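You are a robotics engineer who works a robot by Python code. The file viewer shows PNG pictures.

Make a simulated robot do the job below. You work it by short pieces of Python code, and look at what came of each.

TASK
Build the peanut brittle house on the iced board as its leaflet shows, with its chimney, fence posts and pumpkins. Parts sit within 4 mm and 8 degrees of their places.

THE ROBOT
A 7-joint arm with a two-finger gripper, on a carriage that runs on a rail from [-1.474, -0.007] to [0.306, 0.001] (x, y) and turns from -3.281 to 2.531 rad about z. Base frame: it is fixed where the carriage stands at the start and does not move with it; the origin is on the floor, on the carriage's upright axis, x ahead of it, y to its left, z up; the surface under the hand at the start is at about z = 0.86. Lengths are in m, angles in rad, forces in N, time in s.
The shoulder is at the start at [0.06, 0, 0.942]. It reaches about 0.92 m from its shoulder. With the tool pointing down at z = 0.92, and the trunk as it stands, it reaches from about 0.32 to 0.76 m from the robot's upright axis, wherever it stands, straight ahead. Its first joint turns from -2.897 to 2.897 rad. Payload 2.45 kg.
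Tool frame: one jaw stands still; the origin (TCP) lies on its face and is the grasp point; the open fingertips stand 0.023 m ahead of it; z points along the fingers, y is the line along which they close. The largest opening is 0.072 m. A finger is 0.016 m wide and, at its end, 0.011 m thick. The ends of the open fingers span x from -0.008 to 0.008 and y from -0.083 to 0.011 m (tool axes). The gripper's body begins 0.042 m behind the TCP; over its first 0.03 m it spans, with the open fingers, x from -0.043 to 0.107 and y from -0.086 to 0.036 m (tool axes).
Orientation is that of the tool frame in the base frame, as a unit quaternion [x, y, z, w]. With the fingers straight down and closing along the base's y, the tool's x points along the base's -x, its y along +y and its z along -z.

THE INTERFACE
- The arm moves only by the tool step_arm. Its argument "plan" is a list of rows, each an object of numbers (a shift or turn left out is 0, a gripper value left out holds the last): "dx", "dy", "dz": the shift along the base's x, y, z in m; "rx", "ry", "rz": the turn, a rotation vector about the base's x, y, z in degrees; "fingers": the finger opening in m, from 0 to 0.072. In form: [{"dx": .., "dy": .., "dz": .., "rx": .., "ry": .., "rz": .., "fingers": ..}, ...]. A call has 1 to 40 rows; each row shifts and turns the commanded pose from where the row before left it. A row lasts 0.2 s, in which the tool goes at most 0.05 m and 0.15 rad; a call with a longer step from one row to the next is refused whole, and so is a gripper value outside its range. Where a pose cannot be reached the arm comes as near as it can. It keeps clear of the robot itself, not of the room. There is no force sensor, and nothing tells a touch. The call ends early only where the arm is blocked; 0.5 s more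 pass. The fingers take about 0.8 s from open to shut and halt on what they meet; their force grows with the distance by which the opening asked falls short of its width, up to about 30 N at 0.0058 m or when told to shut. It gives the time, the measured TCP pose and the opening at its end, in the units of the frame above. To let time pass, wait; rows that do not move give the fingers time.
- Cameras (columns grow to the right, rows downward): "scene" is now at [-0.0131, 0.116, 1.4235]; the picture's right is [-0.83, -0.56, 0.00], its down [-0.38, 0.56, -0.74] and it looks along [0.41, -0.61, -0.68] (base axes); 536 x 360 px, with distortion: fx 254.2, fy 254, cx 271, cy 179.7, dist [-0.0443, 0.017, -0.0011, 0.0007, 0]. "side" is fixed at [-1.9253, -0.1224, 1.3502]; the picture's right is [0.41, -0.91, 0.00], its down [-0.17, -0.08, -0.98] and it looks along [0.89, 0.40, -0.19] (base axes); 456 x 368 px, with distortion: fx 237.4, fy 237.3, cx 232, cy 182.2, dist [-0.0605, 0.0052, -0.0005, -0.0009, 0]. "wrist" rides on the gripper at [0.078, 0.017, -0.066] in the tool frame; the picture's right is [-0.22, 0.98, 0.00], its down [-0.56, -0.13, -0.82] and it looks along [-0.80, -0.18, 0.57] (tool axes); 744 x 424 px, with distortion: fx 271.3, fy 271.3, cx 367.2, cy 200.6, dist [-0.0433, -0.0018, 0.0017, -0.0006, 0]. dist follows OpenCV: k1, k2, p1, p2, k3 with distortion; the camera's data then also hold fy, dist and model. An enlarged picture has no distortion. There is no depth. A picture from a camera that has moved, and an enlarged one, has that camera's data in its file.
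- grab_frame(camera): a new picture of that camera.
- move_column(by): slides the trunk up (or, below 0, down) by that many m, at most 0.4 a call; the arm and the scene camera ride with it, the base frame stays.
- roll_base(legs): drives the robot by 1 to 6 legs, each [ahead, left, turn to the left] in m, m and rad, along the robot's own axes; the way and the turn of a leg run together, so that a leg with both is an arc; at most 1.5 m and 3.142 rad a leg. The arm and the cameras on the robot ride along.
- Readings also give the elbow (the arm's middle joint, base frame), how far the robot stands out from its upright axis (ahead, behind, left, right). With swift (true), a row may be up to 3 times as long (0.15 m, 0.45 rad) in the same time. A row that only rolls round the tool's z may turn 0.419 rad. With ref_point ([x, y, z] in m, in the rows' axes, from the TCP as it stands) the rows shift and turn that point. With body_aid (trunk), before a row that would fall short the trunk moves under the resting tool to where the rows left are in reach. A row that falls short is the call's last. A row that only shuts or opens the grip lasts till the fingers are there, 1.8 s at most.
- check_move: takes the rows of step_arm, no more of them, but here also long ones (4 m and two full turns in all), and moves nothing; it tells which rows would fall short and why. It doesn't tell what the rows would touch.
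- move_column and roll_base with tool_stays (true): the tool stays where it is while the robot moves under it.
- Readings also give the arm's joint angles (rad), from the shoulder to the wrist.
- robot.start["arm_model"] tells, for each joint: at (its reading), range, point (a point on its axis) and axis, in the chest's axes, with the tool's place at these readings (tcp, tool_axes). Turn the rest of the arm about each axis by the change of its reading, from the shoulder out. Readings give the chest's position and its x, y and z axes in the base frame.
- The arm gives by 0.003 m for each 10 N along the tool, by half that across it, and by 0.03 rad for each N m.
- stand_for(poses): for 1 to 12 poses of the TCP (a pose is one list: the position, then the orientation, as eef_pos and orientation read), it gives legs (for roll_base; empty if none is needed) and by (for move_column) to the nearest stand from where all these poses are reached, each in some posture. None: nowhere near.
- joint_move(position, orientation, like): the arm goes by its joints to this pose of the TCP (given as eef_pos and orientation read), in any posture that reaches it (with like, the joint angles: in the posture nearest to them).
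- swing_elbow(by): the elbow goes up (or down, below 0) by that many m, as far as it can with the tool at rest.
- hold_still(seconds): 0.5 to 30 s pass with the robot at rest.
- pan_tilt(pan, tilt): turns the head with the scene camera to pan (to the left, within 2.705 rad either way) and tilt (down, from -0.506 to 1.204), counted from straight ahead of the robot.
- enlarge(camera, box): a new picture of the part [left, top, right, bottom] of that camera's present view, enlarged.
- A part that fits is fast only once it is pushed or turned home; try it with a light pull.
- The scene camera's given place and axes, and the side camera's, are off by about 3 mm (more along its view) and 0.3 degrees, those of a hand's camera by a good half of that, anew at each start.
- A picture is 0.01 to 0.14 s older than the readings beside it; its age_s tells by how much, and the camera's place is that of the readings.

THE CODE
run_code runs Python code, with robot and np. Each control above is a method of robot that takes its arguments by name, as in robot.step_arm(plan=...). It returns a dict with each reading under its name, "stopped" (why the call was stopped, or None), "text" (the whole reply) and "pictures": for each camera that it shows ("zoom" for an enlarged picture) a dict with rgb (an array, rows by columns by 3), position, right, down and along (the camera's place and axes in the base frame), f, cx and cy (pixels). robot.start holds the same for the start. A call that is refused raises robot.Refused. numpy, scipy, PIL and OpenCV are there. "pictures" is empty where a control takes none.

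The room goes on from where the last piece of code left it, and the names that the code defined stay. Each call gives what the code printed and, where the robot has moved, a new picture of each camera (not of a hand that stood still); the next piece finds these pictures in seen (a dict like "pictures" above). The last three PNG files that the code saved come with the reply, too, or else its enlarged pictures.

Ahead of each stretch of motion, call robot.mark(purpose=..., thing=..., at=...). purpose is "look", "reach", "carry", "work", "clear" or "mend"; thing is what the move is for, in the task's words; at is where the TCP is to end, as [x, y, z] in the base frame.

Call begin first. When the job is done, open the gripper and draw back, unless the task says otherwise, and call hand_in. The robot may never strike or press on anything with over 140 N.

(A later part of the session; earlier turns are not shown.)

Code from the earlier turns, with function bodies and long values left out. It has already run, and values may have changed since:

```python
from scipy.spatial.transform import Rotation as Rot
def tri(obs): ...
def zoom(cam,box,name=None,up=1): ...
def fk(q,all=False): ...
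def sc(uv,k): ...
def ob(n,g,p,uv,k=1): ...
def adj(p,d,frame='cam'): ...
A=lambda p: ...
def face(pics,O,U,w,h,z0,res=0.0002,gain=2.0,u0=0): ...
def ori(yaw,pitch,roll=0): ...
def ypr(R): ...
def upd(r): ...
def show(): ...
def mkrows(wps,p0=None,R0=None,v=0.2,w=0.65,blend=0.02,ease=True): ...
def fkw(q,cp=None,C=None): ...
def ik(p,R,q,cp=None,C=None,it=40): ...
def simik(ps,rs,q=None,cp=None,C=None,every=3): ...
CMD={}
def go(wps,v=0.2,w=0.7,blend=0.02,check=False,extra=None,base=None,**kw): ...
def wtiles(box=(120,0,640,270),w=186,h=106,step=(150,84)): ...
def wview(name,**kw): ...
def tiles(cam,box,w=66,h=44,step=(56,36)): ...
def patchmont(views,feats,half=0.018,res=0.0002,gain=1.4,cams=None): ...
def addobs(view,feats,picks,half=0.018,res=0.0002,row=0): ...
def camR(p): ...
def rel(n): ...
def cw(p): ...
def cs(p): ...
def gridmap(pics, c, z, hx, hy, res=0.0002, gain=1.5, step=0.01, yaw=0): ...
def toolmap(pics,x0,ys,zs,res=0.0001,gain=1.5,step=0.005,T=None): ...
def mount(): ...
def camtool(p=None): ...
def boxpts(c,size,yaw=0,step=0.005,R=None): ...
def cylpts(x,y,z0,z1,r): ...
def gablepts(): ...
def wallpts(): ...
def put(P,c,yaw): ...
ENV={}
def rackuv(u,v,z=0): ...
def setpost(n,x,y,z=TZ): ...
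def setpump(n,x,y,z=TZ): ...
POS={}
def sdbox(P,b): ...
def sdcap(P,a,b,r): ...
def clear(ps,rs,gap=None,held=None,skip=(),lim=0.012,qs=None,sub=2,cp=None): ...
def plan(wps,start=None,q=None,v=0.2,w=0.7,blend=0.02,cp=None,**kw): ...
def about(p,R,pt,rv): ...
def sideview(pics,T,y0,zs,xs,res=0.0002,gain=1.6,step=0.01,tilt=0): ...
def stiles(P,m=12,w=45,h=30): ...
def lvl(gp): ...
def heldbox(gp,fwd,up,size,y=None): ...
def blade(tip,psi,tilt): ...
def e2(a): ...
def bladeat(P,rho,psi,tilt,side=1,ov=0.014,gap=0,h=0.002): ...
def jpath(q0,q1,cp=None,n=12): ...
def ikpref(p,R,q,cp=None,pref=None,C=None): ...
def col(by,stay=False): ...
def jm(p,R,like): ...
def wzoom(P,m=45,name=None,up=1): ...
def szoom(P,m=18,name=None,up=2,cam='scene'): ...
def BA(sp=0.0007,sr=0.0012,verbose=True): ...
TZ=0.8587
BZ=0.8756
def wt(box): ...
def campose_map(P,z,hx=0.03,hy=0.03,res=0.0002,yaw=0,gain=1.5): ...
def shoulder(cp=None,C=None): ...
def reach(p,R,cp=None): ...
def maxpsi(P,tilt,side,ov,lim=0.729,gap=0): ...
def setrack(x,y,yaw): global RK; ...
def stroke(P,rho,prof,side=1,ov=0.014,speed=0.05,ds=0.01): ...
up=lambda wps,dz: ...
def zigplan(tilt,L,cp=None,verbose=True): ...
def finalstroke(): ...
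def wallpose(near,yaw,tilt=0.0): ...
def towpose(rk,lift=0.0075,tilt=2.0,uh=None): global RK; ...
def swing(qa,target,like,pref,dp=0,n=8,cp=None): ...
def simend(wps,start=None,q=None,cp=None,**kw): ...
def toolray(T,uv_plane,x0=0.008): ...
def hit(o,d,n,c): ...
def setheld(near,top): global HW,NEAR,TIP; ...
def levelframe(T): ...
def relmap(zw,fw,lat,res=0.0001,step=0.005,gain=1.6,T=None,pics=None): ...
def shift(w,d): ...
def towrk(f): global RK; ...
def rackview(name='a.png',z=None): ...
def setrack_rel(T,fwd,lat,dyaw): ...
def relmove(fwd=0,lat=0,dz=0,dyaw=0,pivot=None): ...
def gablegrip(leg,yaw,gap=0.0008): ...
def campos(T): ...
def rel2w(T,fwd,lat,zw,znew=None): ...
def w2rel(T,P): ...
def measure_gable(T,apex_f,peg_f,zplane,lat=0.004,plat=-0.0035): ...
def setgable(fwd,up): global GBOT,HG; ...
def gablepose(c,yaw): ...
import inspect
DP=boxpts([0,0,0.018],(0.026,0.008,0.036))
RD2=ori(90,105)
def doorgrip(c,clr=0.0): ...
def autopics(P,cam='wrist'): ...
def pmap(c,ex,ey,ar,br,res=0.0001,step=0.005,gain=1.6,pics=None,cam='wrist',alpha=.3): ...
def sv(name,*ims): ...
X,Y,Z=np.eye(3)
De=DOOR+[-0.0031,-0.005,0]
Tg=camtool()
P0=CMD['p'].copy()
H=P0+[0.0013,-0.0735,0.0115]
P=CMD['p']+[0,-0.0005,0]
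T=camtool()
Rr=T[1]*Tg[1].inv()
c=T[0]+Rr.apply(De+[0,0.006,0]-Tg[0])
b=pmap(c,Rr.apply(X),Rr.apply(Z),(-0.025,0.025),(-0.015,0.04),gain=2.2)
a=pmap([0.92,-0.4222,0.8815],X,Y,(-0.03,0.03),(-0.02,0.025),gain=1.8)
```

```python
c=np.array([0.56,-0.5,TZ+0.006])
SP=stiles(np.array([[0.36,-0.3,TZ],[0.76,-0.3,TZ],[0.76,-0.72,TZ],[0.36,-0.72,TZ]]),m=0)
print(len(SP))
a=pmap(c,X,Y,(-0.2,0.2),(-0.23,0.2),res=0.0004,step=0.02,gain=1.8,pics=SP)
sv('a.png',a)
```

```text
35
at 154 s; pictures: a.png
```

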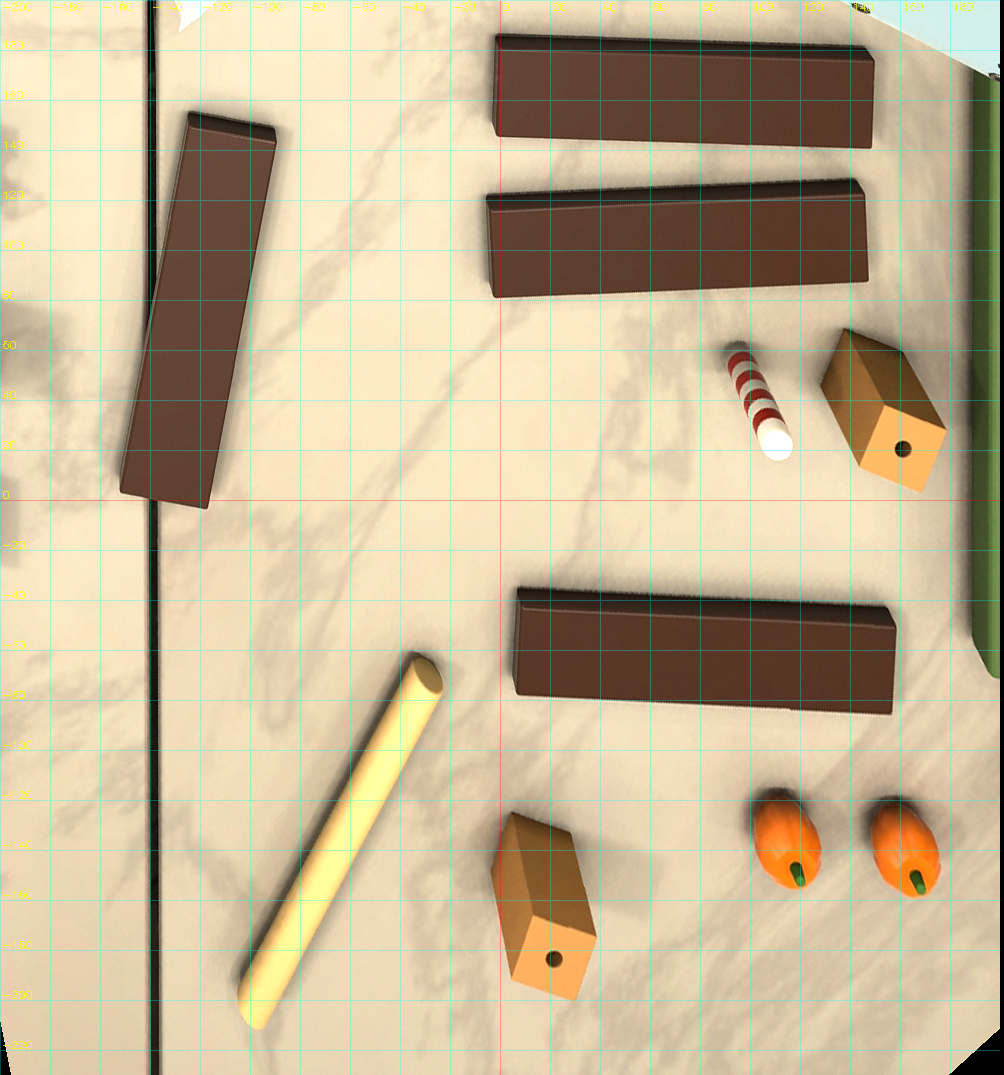

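```python
SL={'s1':(0.6339,-0.3391,-1.9),'s2':(0.6316,-0.3982,2.45),'s3':(0.6424,-0.5641,-3.1),'s4':(0.4393,-0.4266,79.4-180)}
STH=0.007;SW=0.035
SPTS=boxpts([0,0,0],(0.15,SW,STH))
ENV.pop('slabs',None)
for n,(x,y,a) in SL.items(): ENV[n]=put(SPTS,[x,y,TZ+STH/2],a)
RS0=np.array([0.56-0.031,-0.5-0.066,TZ+0.007]);RS1=np.array([0.56-0.0985,-0.5-0.2,TZ+0.007])
ENV['ridge']=put(boxpts([0,0,0],(0.15,0.014,0.014)),(RS0+RS1)/2,np.degrees(np.arctan2(*(RS0-RS1)[[1,0]])))
ENV['door']=put(DP,[0.92,-0.4222,BZ],0)
HC=np.array([0.92,-0.4759,BZ]);SLOPE=35
def slabpose(side,k,up=0.0,n=0.0):
    """side +1 front, -1 back; k 0 lower, 1 upper; centre of the slab and its rotation"""
    R=Rot.from_euler('x',-side*SLOPE,degrees=True);u=R.apply([0,-side,0]);nn=R.apply(Z)
    return HC+[0,side*0.061,0.0455]+u*(SW*(k+.5)+up)+nn*(STH/2+n),R
def slabgrip(c,R,pit,cover=0.006,clr=0.0,du=0.0):
    """TCP pose whose lowest finger corner covers that much of the slab's edge, corner at the slab's middle"""
    Rt=ori(0,pit);corner=np.array([du,-SW/2-clr,STH/2-cover]);p=corner-Rt.apply([-0.008 if pit<89 else 0,0,0.023])
    return c+R.apply(p),R*Rt
print(shoulder())
for pit in (40,42,45,50):
    print(pit,[round(reach(*slabgrip(*slabpose(s,k),pit)),4) for s in (1,-1) for k in (0,1)])
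for pit in (42,60,75,90):
  for n,(x,y,a) in SL.items():
    g=slabgrip(np.array([x,y,TZ+STH/2]),Rot.from_euler('z',a,degrees=True),pit);q,e=ikpref(*g,[-0.5,0.6,-0.4,2,1,1.2,0.5],None,-0.3);print(pit,n,round(reach(*g),3),q.round(2),round(e,4))
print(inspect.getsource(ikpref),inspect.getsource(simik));print(robot.start['arm_model'])
```

```text
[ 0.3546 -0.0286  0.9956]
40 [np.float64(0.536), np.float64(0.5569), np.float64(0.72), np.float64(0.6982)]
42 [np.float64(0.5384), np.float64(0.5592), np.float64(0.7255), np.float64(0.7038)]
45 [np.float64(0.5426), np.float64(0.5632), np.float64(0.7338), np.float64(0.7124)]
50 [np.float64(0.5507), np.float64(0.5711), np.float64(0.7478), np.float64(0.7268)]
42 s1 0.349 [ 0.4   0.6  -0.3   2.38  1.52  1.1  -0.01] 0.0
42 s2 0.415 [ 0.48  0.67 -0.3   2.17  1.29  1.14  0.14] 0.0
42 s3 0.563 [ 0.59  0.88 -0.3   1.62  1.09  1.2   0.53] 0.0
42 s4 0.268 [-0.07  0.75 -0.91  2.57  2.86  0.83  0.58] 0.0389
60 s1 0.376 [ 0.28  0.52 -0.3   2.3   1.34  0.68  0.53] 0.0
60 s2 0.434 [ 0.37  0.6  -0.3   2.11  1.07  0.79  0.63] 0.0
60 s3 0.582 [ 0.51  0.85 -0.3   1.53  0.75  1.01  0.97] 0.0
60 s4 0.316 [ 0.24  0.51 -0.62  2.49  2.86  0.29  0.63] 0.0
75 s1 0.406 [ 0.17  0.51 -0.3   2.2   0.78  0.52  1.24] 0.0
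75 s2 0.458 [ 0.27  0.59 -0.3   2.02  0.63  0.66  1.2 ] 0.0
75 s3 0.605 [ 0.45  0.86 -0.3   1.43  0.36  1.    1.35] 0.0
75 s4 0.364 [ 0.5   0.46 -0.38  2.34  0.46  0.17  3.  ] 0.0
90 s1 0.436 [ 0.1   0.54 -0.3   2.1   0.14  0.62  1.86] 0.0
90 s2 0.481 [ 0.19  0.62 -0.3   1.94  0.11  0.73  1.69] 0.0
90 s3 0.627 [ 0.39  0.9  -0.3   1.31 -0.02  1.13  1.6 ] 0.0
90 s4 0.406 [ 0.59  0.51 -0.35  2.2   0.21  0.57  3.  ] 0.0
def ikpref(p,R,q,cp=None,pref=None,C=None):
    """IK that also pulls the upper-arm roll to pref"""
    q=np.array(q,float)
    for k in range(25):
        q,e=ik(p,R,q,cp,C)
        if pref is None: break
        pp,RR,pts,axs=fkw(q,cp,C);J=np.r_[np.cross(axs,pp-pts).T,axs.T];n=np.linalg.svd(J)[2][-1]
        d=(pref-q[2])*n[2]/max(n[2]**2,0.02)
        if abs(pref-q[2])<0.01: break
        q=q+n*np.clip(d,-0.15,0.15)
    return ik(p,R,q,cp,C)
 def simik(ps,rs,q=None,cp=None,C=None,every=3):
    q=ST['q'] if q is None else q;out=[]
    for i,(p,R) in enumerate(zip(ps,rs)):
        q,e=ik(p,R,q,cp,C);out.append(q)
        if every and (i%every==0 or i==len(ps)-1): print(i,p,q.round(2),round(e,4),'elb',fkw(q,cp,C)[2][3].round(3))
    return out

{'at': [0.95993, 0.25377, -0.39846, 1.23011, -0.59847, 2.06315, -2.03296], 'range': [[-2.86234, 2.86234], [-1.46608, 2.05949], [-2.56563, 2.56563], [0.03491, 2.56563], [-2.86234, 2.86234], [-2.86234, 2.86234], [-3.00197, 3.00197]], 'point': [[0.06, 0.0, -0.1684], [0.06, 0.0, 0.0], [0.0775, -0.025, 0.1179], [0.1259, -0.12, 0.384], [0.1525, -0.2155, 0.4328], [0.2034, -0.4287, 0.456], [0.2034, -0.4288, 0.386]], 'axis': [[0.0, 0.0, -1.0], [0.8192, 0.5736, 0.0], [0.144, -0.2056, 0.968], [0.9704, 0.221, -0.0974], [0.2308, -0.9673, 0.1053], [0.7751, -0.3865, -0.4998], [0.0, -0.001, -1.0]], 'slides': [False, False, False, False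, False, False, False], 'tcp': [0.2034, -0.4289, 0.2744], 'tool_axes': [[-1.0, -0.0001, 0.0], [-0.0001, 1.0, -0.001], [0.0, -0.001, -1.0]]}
at 154 s; pictures: none, as the robot has not moved
```

```python
print(POS)
ROOF={}
for s in (1,-1):
    for k in (0,1):
        c,R=slabpose(s,k);ROOF[f'roof{s}{k}']=R.apply(SPTS)+c
ROOF['ridgeP']=boxpts(HC+[0,0,0.096],(0.15,0.014,0.014))
ROOF['chim']=boxpts([0.8151,-0.4758,BZ+0.051],(0.025,0.025,0.102))
def postgrip(xy,yaw,pit,h=0.024,r=0.0057,clr=0.002,roll=0,over=0.006):
    R=ori(yaw,pit,roll);c=np.array([xy[0],xy[1],TZ+h]);return c-R.apply([0,-r-clr,0.023-over]),R
import io,contextlib
def quiet(f,*a,**k):
    with contextlib.redirect_stdout(io.StringIO()): return f(*a,**k)
ENV.update(ROOF)
for n,xy,h,rr,gap in [('pA',(0.956,-0.6625),0.026,0.0057,0.022),('pB',(0.9225,-0.6605),0.026,0.0057,0.022),('kP',(0.880,-0.661),0.012,0.0123,0.034),('pC',(0.8365,-0.656),0.026,0.0057,0.022)]:
    res=[]
    for yaw in range(-70,-9,10):
        for pit in (35,40,45,50,55,60,70):
            g=postgrip(xy,yaw,pit,h,rr)
            if reach(*g)>0.729: continue
            q,e=ikpref(*g,[0.3,1.3,-0.3,0.6,0.3,0.8,2],None,-0.3)
            o=quiet(clear,[g[0]],[g[1]],gap=gap,skip=(n,),qs=[q],lim=0.03)
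            k=min(o,key=lambda k:o[k][0]);res.append((round(o[k][0]*1000,1),yaw,pit,k,round(reach(*g),3),q.round(1).tolist()))
    res.sort(reverse=True);print(n)
    for r_ in res[:4]: print('  ',r_)
for k in ROOF: ENV.pop(k)
```

```text
{'pA': array([ 0.956 , -0.6625,  0.8587]), 'pB': array([ 0.9225, -0.6605,  0.8587]), 'pC': array([ 0.8365, -0.656 ,  0.8587]), 'pD': array([ 0.658, -0.447,  0.857]), 'kP': array([ 0.88  , -0.661 ,  0.8587]), 'k1': array([ 0.723, -0.634,  0.857]), 'k2': array([ 0.676, -0.631,  0.857])}
pA
   (np.float64(-1.9), -50, 40, ('ffix', 'pB'), np.float64(0.722), [0.2, 1.3, -0.3, 0.6, 0.2, 0.5, 2.9])
   (np.float64(-2.7), -40, 40, ('ffix', 'pB'), np.float64(0.724), [0.2, 1.3, -0.3, 0.5, 0.6, 0.6, 2.5])
   (np.float64(-3.9), -30, 35, ('ffix', 'pB'), np.float64(0.722), [0.3, 1.3, -0.3, 0.6, 1.0, 0.6, 2.0])
   (np.float64(-4.4), -40, 35, ('ffix', 'pB'), np.float64(0.714), [0.2, 1.3, -0.3, 0.7, 0.9, 0.4, 2.2])
pB
   (np.float64(7.6), -50, 45, ('fmov', 'pA'), np.float64(0.71), [0.2, 1.2, -0.3, 0.7, 0.3, 0.5, 2.8])
   (np.float64(7.5), -50, 50, ('fmov', 'pA'), np.float64(0.723), [0.2, 1.3, -0.3, 0.6, 0.2, 0.7, 2.9])
   (np.float64(6.5), -50, 40, ('body', 'roof-10'), np.float64(0.698), [0.2, 1.2, -0.3, 0.8, 0.5, 0.3, 2.7])
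   (np.float64(6.2), -40, 50, ('motor', 'pC'), np.float64(0.726), [0.3, 1.3, -0.3, 0.5, 0.3, 0.8, 2.5])
kP
   (np.float64(2.7), -60, 60, ('ffix', 'pC'), np.float64(0.723), [0.3, 1.3, -0.3, 0.6, -0.0, 1.0, 3.0])
   (np.float64(2.5), -30, 55, ('ffix', 'table'), np.float64(0.723), [0.3, 1.3, -0.3, 0.6, 0.4, 1.0, 2.2])
   (np.float64(2.5), -70, 55, ('ffix', 'table'), np.float64(0.712), [0.1, 1.3, -0.9, 0.7, 0.6, 0.9, 3.0])
   (np.float64(2.4), -40, 55, ('ffix', 'pC'), np.float64(0.715), [0.3, 1.2, -0.3, 0.7, 0.4, 0.8, 2.4])
pC
   (np.float64(16.8), -20, 60, ('ffix', 'table'), np.float64(0.717), [0.4, 1.2, -0.3, 0.7, 0.4, 1.1, 1.9])
   (np.float64(16.8), -30, 60, ('ffix', 'table'), np.float64(0.706), [0.3, 1.2, -0.3, 0.8, 0.4, 1.0, 2.1])
   (np.float64(16.8), -40, 60, ('ffix', 'table'), np.float64(0.699), [0.3, 1.1, -0.3, 0.8, 0.3, 0.9, 2.4])
   (np.float64(15.7), -10, 55, ('motor', 'c2'), np.float64(0.719), [0.4, 1.2, -0.3, 0.6, 0.6, 1.2, 1.6])
at 154 s; pictures: none, as the robot has not moved
```

```python
ENV.update(ROOF)
for n,xy,h,rr,gap,skip in [('pA',(0.956,-0.6625),0.026,0.0057,0.02,('pB','pC','kP')),('kP',(0.880,-0.661),0.012,0.0123,0.031,())]:
    res=[]
    for yaw in range(-80,-9,5):
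        for pit in (35,40,45,50,55,60):
            g=postgrip(xy,yaw,pit,h,rr,clr=0.0015,over=0.003)
            if reach(*g)>0.729: continue
            q,e=ikpref(*g,[0.3,1.3,-0.3,0.6,0.3,0.8,2],None,-0.3)
            o=quiet(clear,[g[0]],[g[1]],gap=gap,skip=(n,)+skip,qs=[q],lim=0.03)
            o={k:v for k,v in o.items() if not(k[1]=='table' and k[0][0]=='f')}
            ks=sorted(o,key=lambda k:o[k][0])[:2];res.append((float(round(o[ks[0]][0]*1000,1)),yaw,pit,[(k,float(round(o[k][0]*1000,1))) for k in ks],float(round(reach(*g),3)),q.round(1).tolist(),float(round(e,4))))
    res.sort(reverse=True);print(n)
    for r_ in res[:8]: print('  ',r_)
for k in ROOF: ENV.pop(k)
```

```text
pA
   (14.6, -25, 35, [(('body', 'roof-10'), 14.6), (('ffix', 'leaflet'), 15.8)], 0.726, [0.3, 1.3, -0.3, 0.5, 1.0, 0.7, 1.9], 0.0)
   (11.3, -30, 35, [(('body', 'roof-10'), 11.3), (('ffix', 'leaflet'), 16.6)], 0.72, [0.3, 1.3, -0.3, 0.6, 1.0, 0.6, 1.9], 0.0)
   (8.9, -35, 35, [(('body', 'roof-10'), 8.9), (('forearm', 'chim'), 12.4)], 0.715, [0.2, 1.3, -0.3, 0.7, 1.0, 0.5, 2.0], 0.0)
   (8.7, -35, 40, [(('body', 'roof-10'), 8.7), (('ffix', 'leaflet'), 18.2)], 0.725, [0.3, 1.3, -0.3, 0.5, 0.7, 0.6, 2.3], 0.0)
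   (7.1, -40, 40, [(('body', 'roof-10'), 7.1), (('forearm', 'chim'), 14.6)], 0.722, [0.2, 1.3, -0.3, 0.6, 0.6, 0.5, 2.5], 0.0)
   (6.4, -50, 40, [(('body', 'roof-10'), 6.4), (('forearm', 'chim'), 8.3)], 0.719, [0.2, 1.3, -0.3, 0.6, 0.3, 0.5, 2.9], 0.0)
   (6.3, -45, 40, [(('body', 'roof-10'), 6.3), (('forearm', 'chim'), 11.3)], 0.72, [0.2, 1.3, -0.3, 0.6, 0.4, 0.5, 2.7], 0.0)
   (5.4, -40, 35, [(('forearm', 'chim'), 5.4), (('body', 'roof-10'), 7.4)], 0.711, [0.2, 1.3, -0.3, 0.7, 0.9, 0.4, 2.2], 0.0)
kP
   (6.3, -25, 55, [(('ffix', 'leaflet'), 6.3), (('ffix', 'pC'), 6.5)], 0.727, [0.4, 1.3, -0.3, 0.5, 0.4, 1.0, 2.1], 0.0)
   (5.8, -40, 60, [(('ffix', 'pC'), 5.8), (('ffix', 'leaflet'), 8.4)], 0.728, [0.3, 1.3, -0.3, 0.5, 0.2, 1.0, 2.5], 0.0)
   (5.7, -70, 60, [(('fmov', 'pB'), 5.7), (('ffix', 'pC'), 6.8)], 0.725, [0.1, 1.4, -1.0, 0.5, 0.6, 1.1, 3.0], 0.0012)
   (5.7, -70, 55, [(('fmov', 'pB'), 5.7), (('ffix', 'pC'), 6.8)], 0.71, [0.0, 1.3, -0.9, 0.7, 0.6, 0.9, 3.0], 0.0003)
   (5.3, -30, 55, [(('ffix', 'pC'), 5.3), (('ffix', 'leaflet'), 6.8)], 0.722, [0.3, 1.3, -0.3, 0.6, 0.4, 0.9, 2.2], 0.0)
   (4.9, -75, 60, [(('fmov', 'pB'), 4.9), (('ffix', 'pC'), 8.4)], 0.727, [0.1, 1.5, -1.4, 0.5, 0.9, 1.3, 3.0], 0.0034)
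   (4.8, -65, 60, [(('ffix', 'pC'), 4.8), (('fmov', 'pB'), 6.6)], 0.723, [0.2, 1.3, -0.6, 0.6, 0.3, 1.0, 3.0], 0.0007)
   (4.8, -65, 55, [(('ffix', 'pC'), 4.8), (('fmov', 'pB'), 6.6)], 0.708, [0.1, 1.2, -0.6, 0.7, 0.4, 0.8, 3.0], 0.0001)
at 154 s; pictures: none, as the robot has not moved
```

```python
def slabframe(n): x,y,a=SL[n];return np.array([x,y,TZ+STH/2]),Rot.from_euler('z',a,degrees=True)
G=slabgrip(*slabframe('s1'),50,clr=0.003)
hov=(G[0]+[0,0,0.03],G[1])
P=CMD['p'].copy()
W=[(P+[0.002,0.0005,0.002],RD2,None,0.04),(P+[0.003,0.012,0.035],RD2,None,0.1),(P+[-0.02,0.05,0.055],RD2,0.05),(hov[0]+[0.02,0,0.03],hov[1],None),hov+(None,0.1)]
e,qe=plan(W,blend=0.012,gap=0.032,lim=0.02)
plan([G+(None,0.05)],start=e,q=qe,gap=0.048,blend=0.005,lim=0.02)
robot.mark(purpose='clear',thing='door',at=[float(x) for x in W[1][0]])
upd(robot.step_arm(plan=[{'fingers':0.031}]))
zoom('wrist',[280,80,420,200],'b.png',2)
```

```text
20 rows
   clearances mm: {'ffix/door': (np.float64(0.0), 0), 'ffix/icing': (np.float64(1.5), 0), 'fmov/icing': (np.float64(1.5), 0), 'fmov/wallF': (np.float64(3.0), 0), 'ffix/wallF': (np.float64(3.0), 0), 'fmov/door': (np.float64(3.7), 2), 'ffix/board': (np.float64(7.9), 0), 'fmov/board': (np.float64(7.9), 0), 'fmov/gableN': (np.float64(13.6), 3), 'motor/gableF': (np.float64(15.1), 0)} | ik err 0.0 min q4 1.0 q6 1.03 q end [-0.04  0.6  -0.79  2.33  1.33  1.19  0.26]
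4 rows
   clearances mm: {'ffix/table': (np.float64(1.0), 4), 'fmov/table': (np.float64(1.0), 4), 'ffix/s1': (np.float64(3.0), 4), 'ffix/s2': (np.float64(7.5), 4), 'fmov/s1': (np.float64(10.0), 4)} | ik err 0.0 min q4 2.33 q6 1.19 q end [-0.    0.67 -0.75  2.34  1.4   1.23  0.16]
at 155 s; pictures: scene, wrist, side, b.png
```

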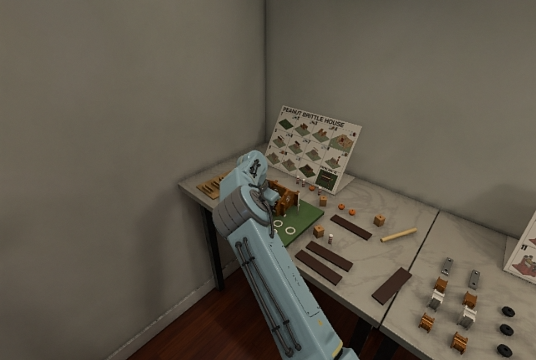

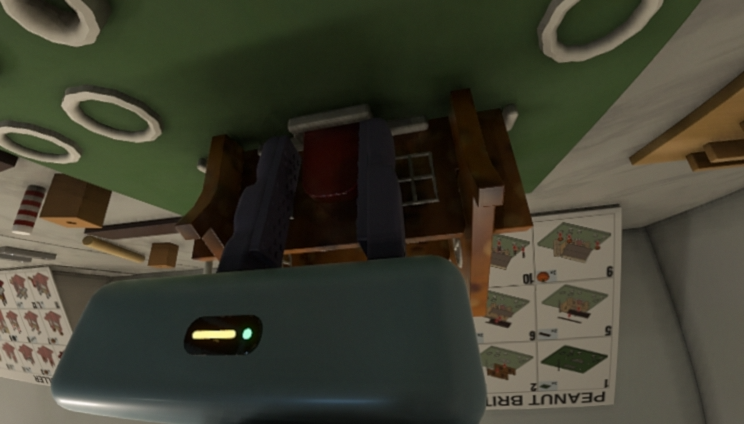

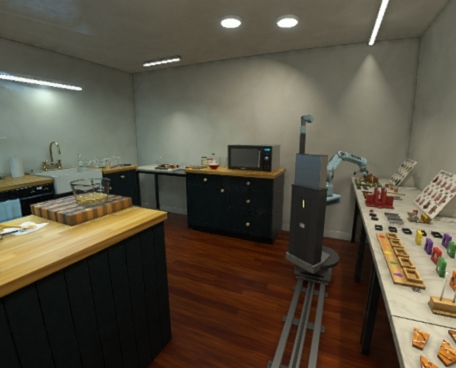

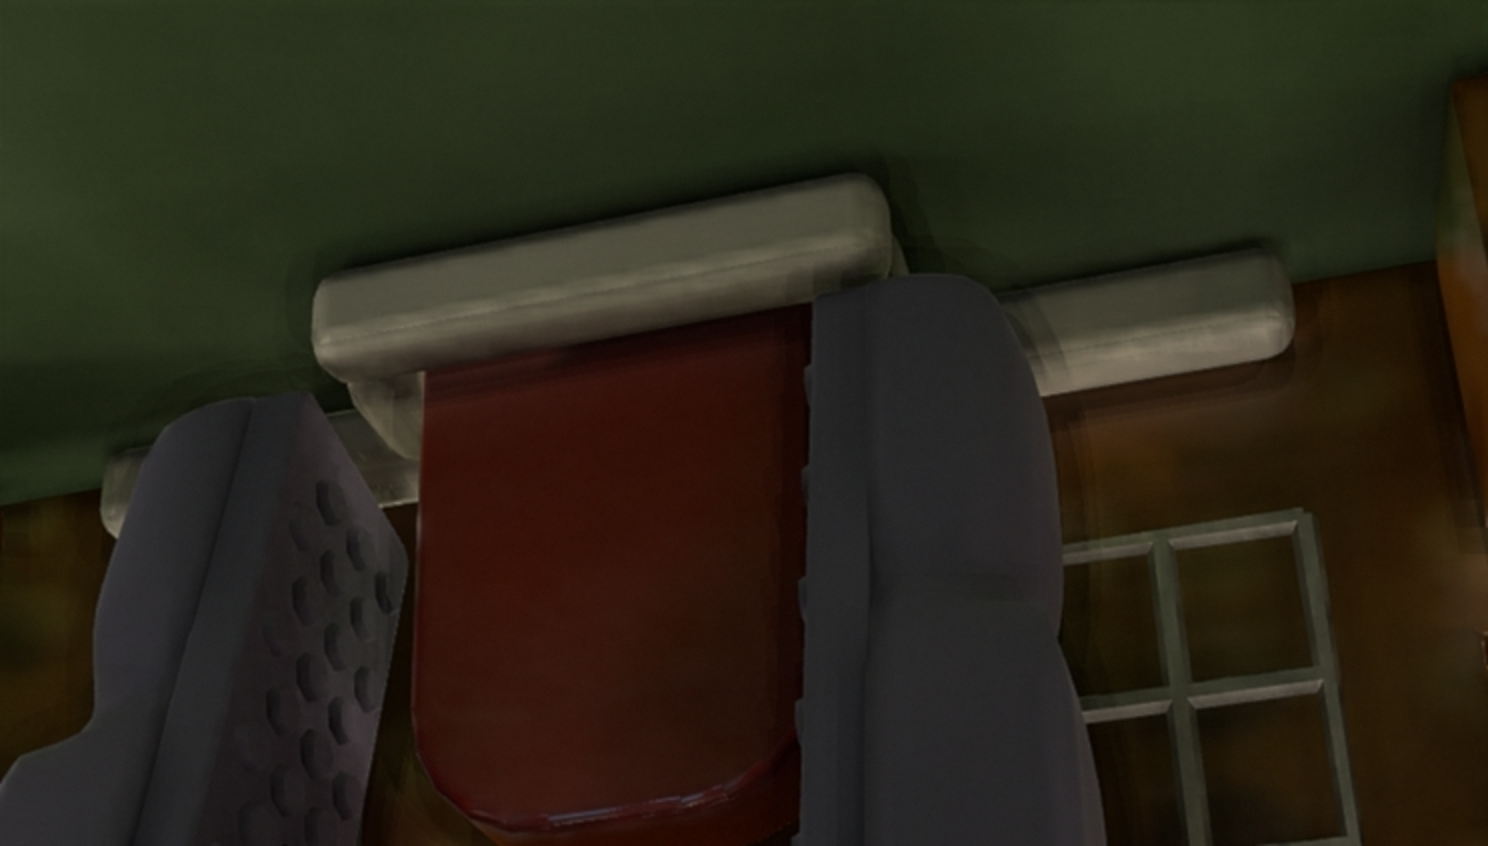

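```python
W=[(P+[0.002,0.0005,0.002],RD2,None,0.04),(P+[0.003,0.012,0.035],RD2,None,0.1),(P+[-0.02,0.05,0.055],RD2,None),(hov[0]+[0.02,0,0.03],hov[1],0.048),hov+(None,0.1)]
robot.mark(purpose='reach',thing='roof slab',at=[float(x) for x in G[0]])
r=go(W,blend=0.012)
T=camtool();print(T[0],ypr(T[1]))
c,R=slabframe('s1')
a=pmap(c+[0,0,STH/2],R.apply(X),R.apply(Y),(-0.09,0.09),(-0.035,0.035),res=0.00015,gain=2.0)
sv('a.png',a)
szoom(np.array([[0.92,-0.476,0.91]]),30,'c.png')
```

```text
t 159.4 p [ 0.6259 -0.3614  0.9134] ypr [-2.04 49.76  0.04] gap 0.0479 q [-0.052  0.609 -0.82   2.33   1.323  1.223  0.255] chest z 0.9968 stopped None
   rows 20 err mm [ 1.3 -2.1  0.9] deg [ 0.02 -0.24 -0.17]
[ 0.6247 -0.362   0.9131] [-1.9757 49.7315 -0.1208]
at 159 s; pictures: scene, wrist, side, a.png, c.png
```

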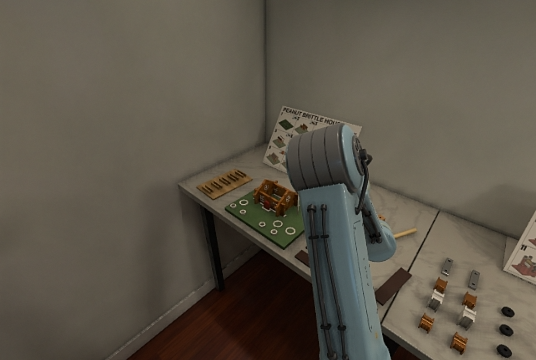

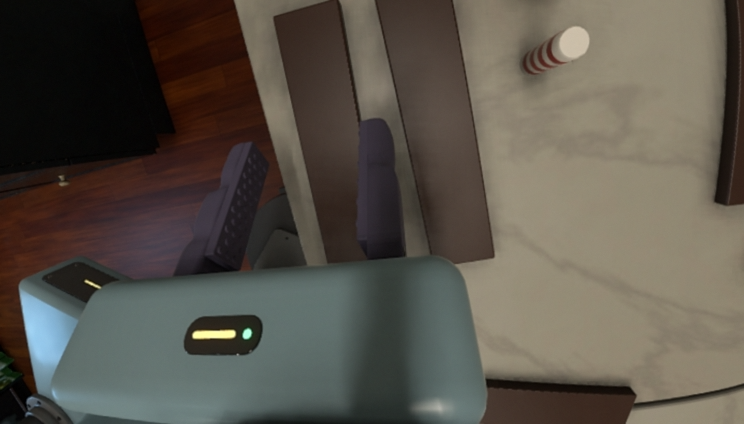

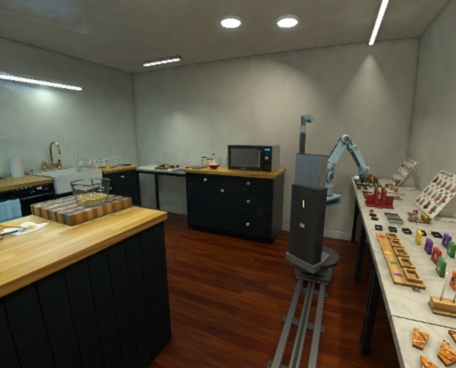

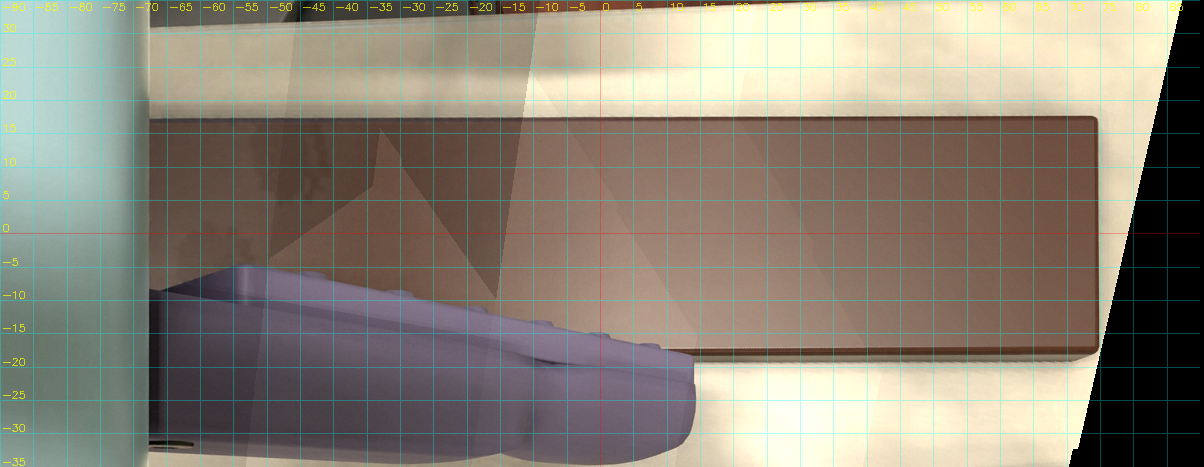

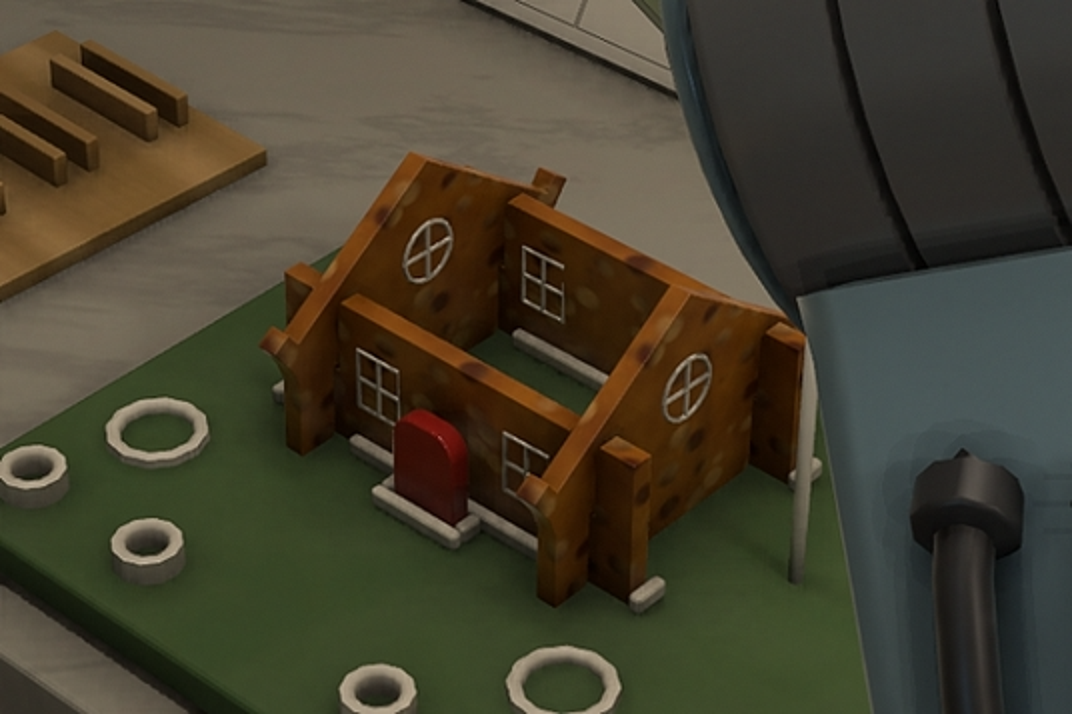

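```python
a=pmap([0.8613,-0.4759,BZ],-Y,Z,(-0.08,0.08),(-0.005,0.1),res=0.00015,gain=2.2,cam='scene')
b=pmap([0.9712,-0.4759,BZ],-Y,Z,(-0.08,0.08),(-0.005,0.1),res=0.00015,gain=2.2,cam='scene')
sv('a.png',a);sv('b.png',b)
```

```text
at 159 s; pictures: a.png, b.png
```

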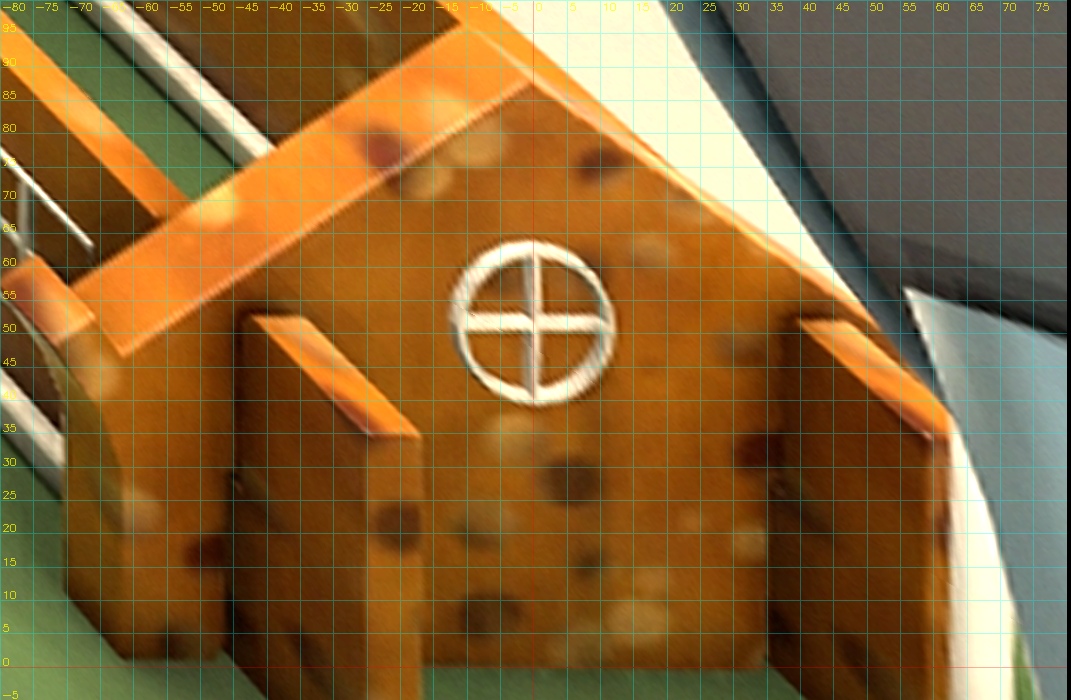

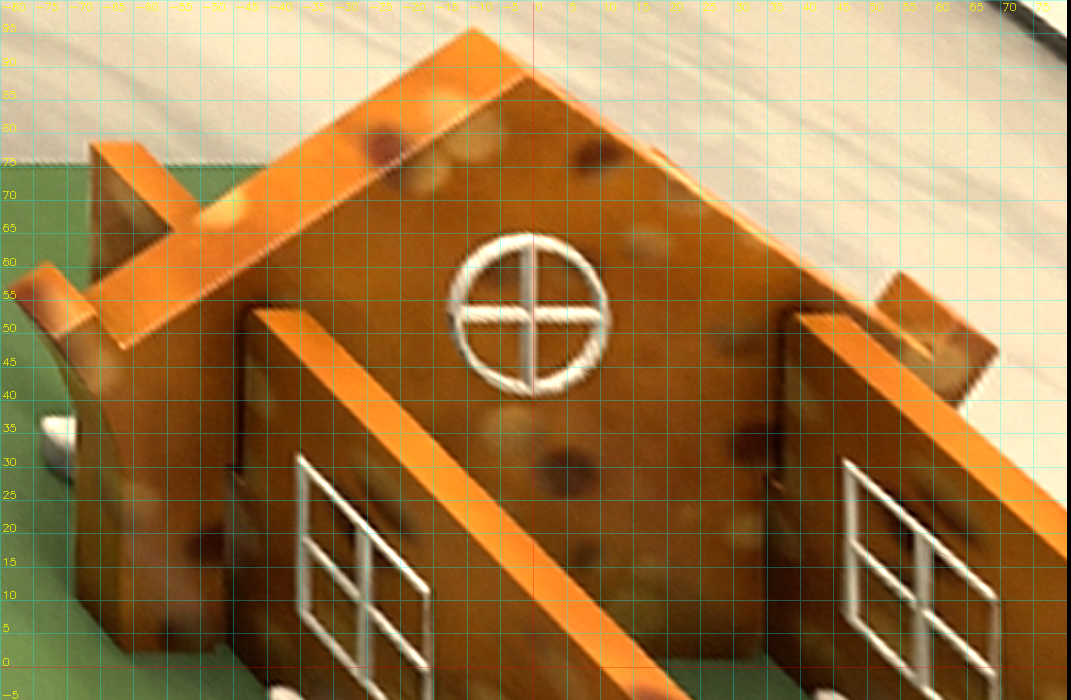

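```python
SLOPE=34.2
def slabpose(side,k,up=0.0,n=0.0):
    R=Rot.from_euler('x',-side*SLOPE,degrees=True);u=R.apply([0,-side,0]);nn=R.apply(Z)
    return HC+[0,side*0.0608,0.0456]+u*(SW*(k+.5)+up)+nn*(STH/2+n),R
def toward(T,p,R=None):
    """commanded pose that brings the measured pose T to (p,R)"""
    return CMD['p']+(p-T[0]),(CMD['R'] if R is None else (R*T[1].inv())*CMD['R'])
G=slabgrip(*slabframe('s1'),50,clr=0.002,cover=0.0058)
P,Rr=toward(T,G[0]);print(P-CMD['p'])
r=go([(P+[0,0,0.012],Rr,None,0.08),(P,Rr,None,0.04)],blend=0.005)
T=camtool();print(T[0]-G[0],ypr(T[1]))
c,R=slabframe('s1')
a=pmap(c+[0,0,STH/2],R.apply(X),R.apply(Y),(-0.06,0.06),(-0.04,0.04),res=0.00012,gain=2.0)
sv('a.png',a)
zoom('wrist',[220,90,420,210],'b.png',2)
```

```text
[-0.0001  0.0037 -0.0304]
t 160.5 p [ 0.6257 -0.3576  0.8836] ypr [-2.2  49.76 -0.13] gap 0.0479 q [-0.021  0.686 -0.773  2.353  1.405  1.253  0.147] chest z 0.9968 stopped None
   rows 4 err mm [ 1.2 -2.   1.6] deg [-0.09 -0.24 -0.2 ]
[ 0.0013  0.0013 -0.0013] [-2.041  49.8071 -0.169 ]
at 161 s; pictures: scene, wrist, side, a.png, b.png
```

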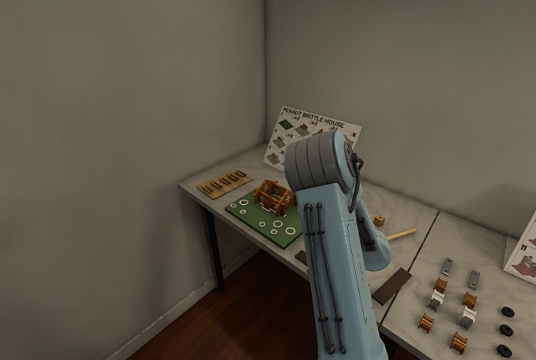

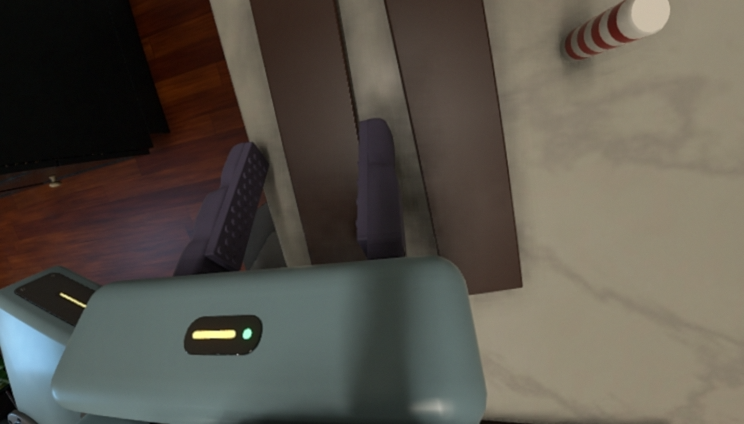

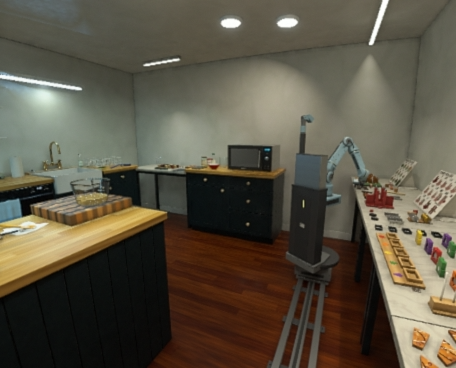

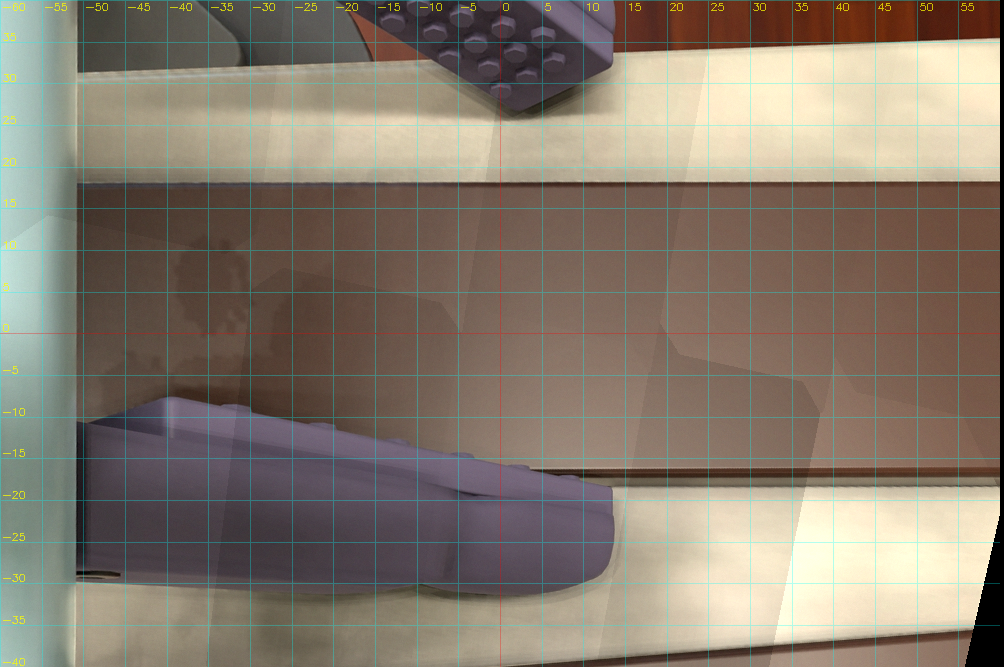

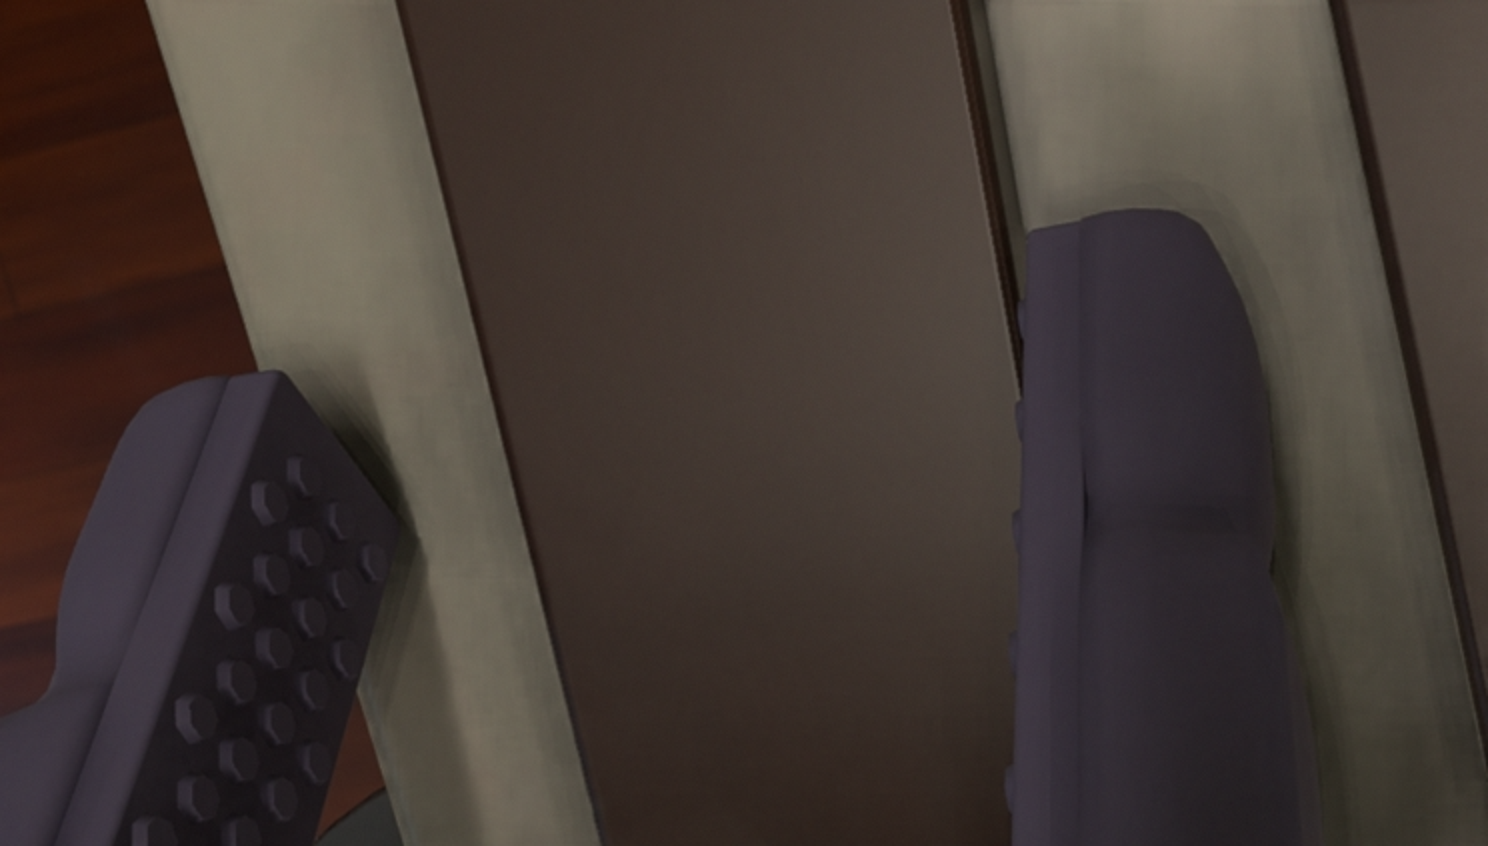

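```python
upd(robot.step_arm(plan=[{'fingers':0.0}])); show()
Tg=camtool();print(Tg[0]-G[0],ypr(Tg[1]))
a=pmap(c+[0,0,STH/2],R.apply(X),R.apply(Y),(-0.06,0.06),(-0.04,0.04),res=0.00012,gain=2.0)
sv('a.png',a)
def slabheld(pit,cover,du=0):
    p,Rt=slabgrip(np.zeros(3),Rot.identity(),pit,cover,0,du);return (Rt.inv(),Rt.inv().apply(-p),(0.15,SW,STH))
held=slabheld(50,0.0055)
Pf=slabgrip(*slabpose(1,0,up=0.003,n=0.015),50,cover=0.0055)
W=[(CMD['p']+[0,0,0.02],CMD['R'],None,0.08),(CMD['p']+[0.04,0,0.075],CMD['R'],None),(Pf[0]+[-0.05,0.035,0.04],Pf[1],None),Pf+(None,0.1)]
e,qe=plan(W,blend=0.015,gap=0.035,held=held,skip=('s1',),lim=0.02)
Pf0=slabgrip(*slabpose(1,0,up=0.001,n=0.0005),50,cover=0.0055)
plan([Pf0+(None,0.03)],start=e,q=qe,gap=0.042,held=held,skip=('s1',),lim=0.02,blend=0.004)
```

```text
t 161.3 p [ 0.6256 -0.3573  0.8841] ypr [-2.11 50.12  0.09] gap 0.0348 q [-0.024  0.684 -0.777  2.351  1.403  1.248  0.155] chest z 0.9968 stopped None
[0.0002 0.0011 0.0007] [-1.9089 50.1463  0.1802]
15 rows
   clearances mm: {'held/table': (np.float64(-0.9), 0), 'ffix/table': (np.float64(0.6), 0), 'fmov/table': (np.float64(0.6), 0), 'held/gableF': (np.float64(9.1), 15), 'held/gableN': (np.float64(9.1), 15), 'ffix/s2': (np.float64(11.1), 0), 'held/wallF': (np.float64(16.6), 15), 'held/s2': (np.float64(19.2), 0)} | ik err 0.0 min q4 1.67 q6 0.65 q end [-0.48  0.88 -0.93  1.67  1.78  0.65  0.63]
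4 rows
   clearances mm: {'held/gableN': (np.float64(0.6), 4), 'held/gableF': (np.float64(0.6), 4), 'held/wallF': (np.float64(2.1), 4), 'held/door': (np.float64(10.9), 4), 'fmov/door': (np.float64(12.1), 4), 'ffix/wallF': (np.float64(13.1), 4)} | ik err 0.0 min q4 1.66 q6 0.65 q end [-0.46  0.91 -0.92  1.66  1.82  0.66  0.59]
at 161 s; pictures: scene, wrist, side, a.png
```

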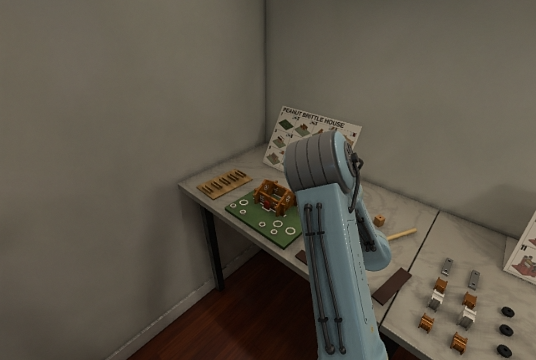

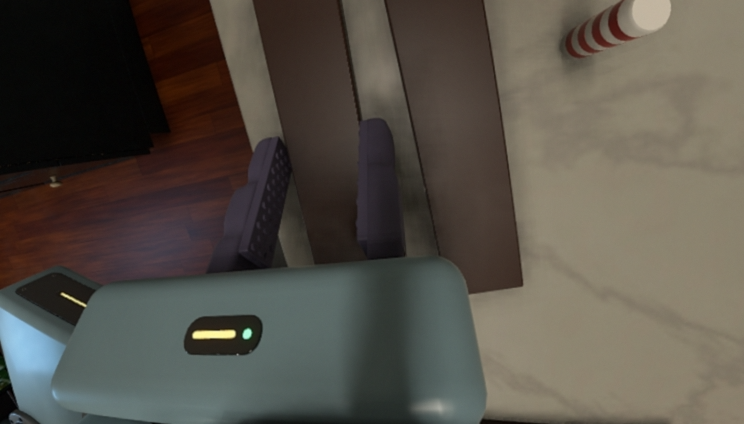

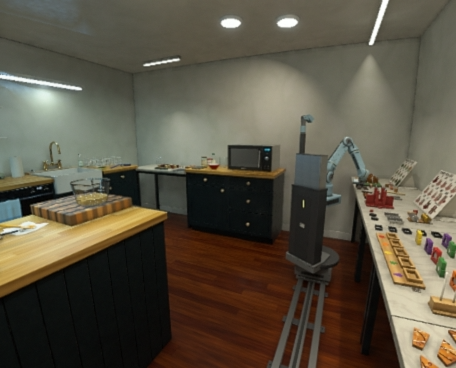

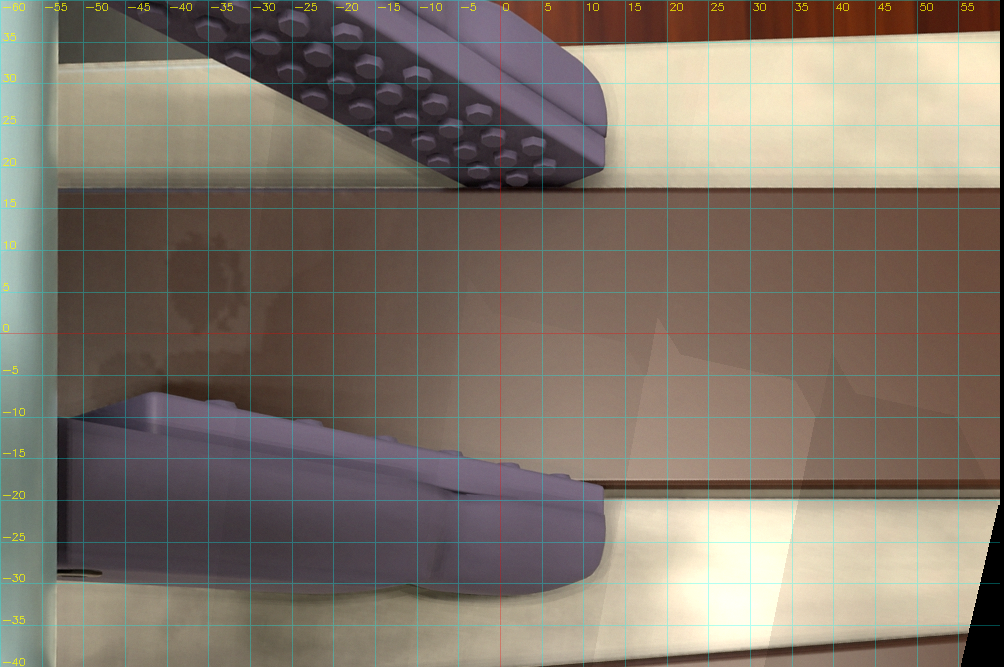

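```python
ENV.pop('s1')
robot.mark(purpose='carry',thing='roof slab',at=[float(x) for x in Pf0[0]])
r=go(W,blend=0.015)
T=camtool();print(T[0]-Pf[0],(T[1]*Pf[1].inv()).as_rotvec(degrees=True))
def inhand(T,held): return T[0]+T[1].apply(held[1]),T[1]*held[0]
ch,Rh=inhand(T,held)
c,R=slabpose(1,0)
print('slab rel. target',R.inv().apply(ch-c))
a=pmap(ch+Rh.apply([0,0,STH/2]),Rh.apply(X),Rh.apply(Y),(-0.06,0.08),(-0.03,0.03),res=0.00014,gain=2.0)
b=pmap(c-R.apply([0,0,STH/2]),R.apply(X),R.apply(Y),(-0.07,0.08),(-0.065,0.04),res=0.00014,gain=2.0)
sv('a.png',a);sv('b.png',b)
szoom(np.array([[0.92,-0.45,0.93]]),26,'c.png')
```

```text
t 164.6 p [ 0.9128 -0.427   0.9764] ypr [-33.55  39.5  -46.37] gap 0.0348 q [-0.48   0.888 -0.939  1.658  1.763  0.66   0.644] chest z 0.9964 stopped None
   rows 15 err mm [ 1.5 -2.5  1.4] deg [0.25 0.06 0.12]
[-0.0004 -0.0032  0.0017] [ 0.1422  0.1074 -0.0488]
slab rel. target [-0.0005 -0.0066  0.0146]
at 165 s; pictures: scene, wrist, side, a.png, b.png, c.png
```

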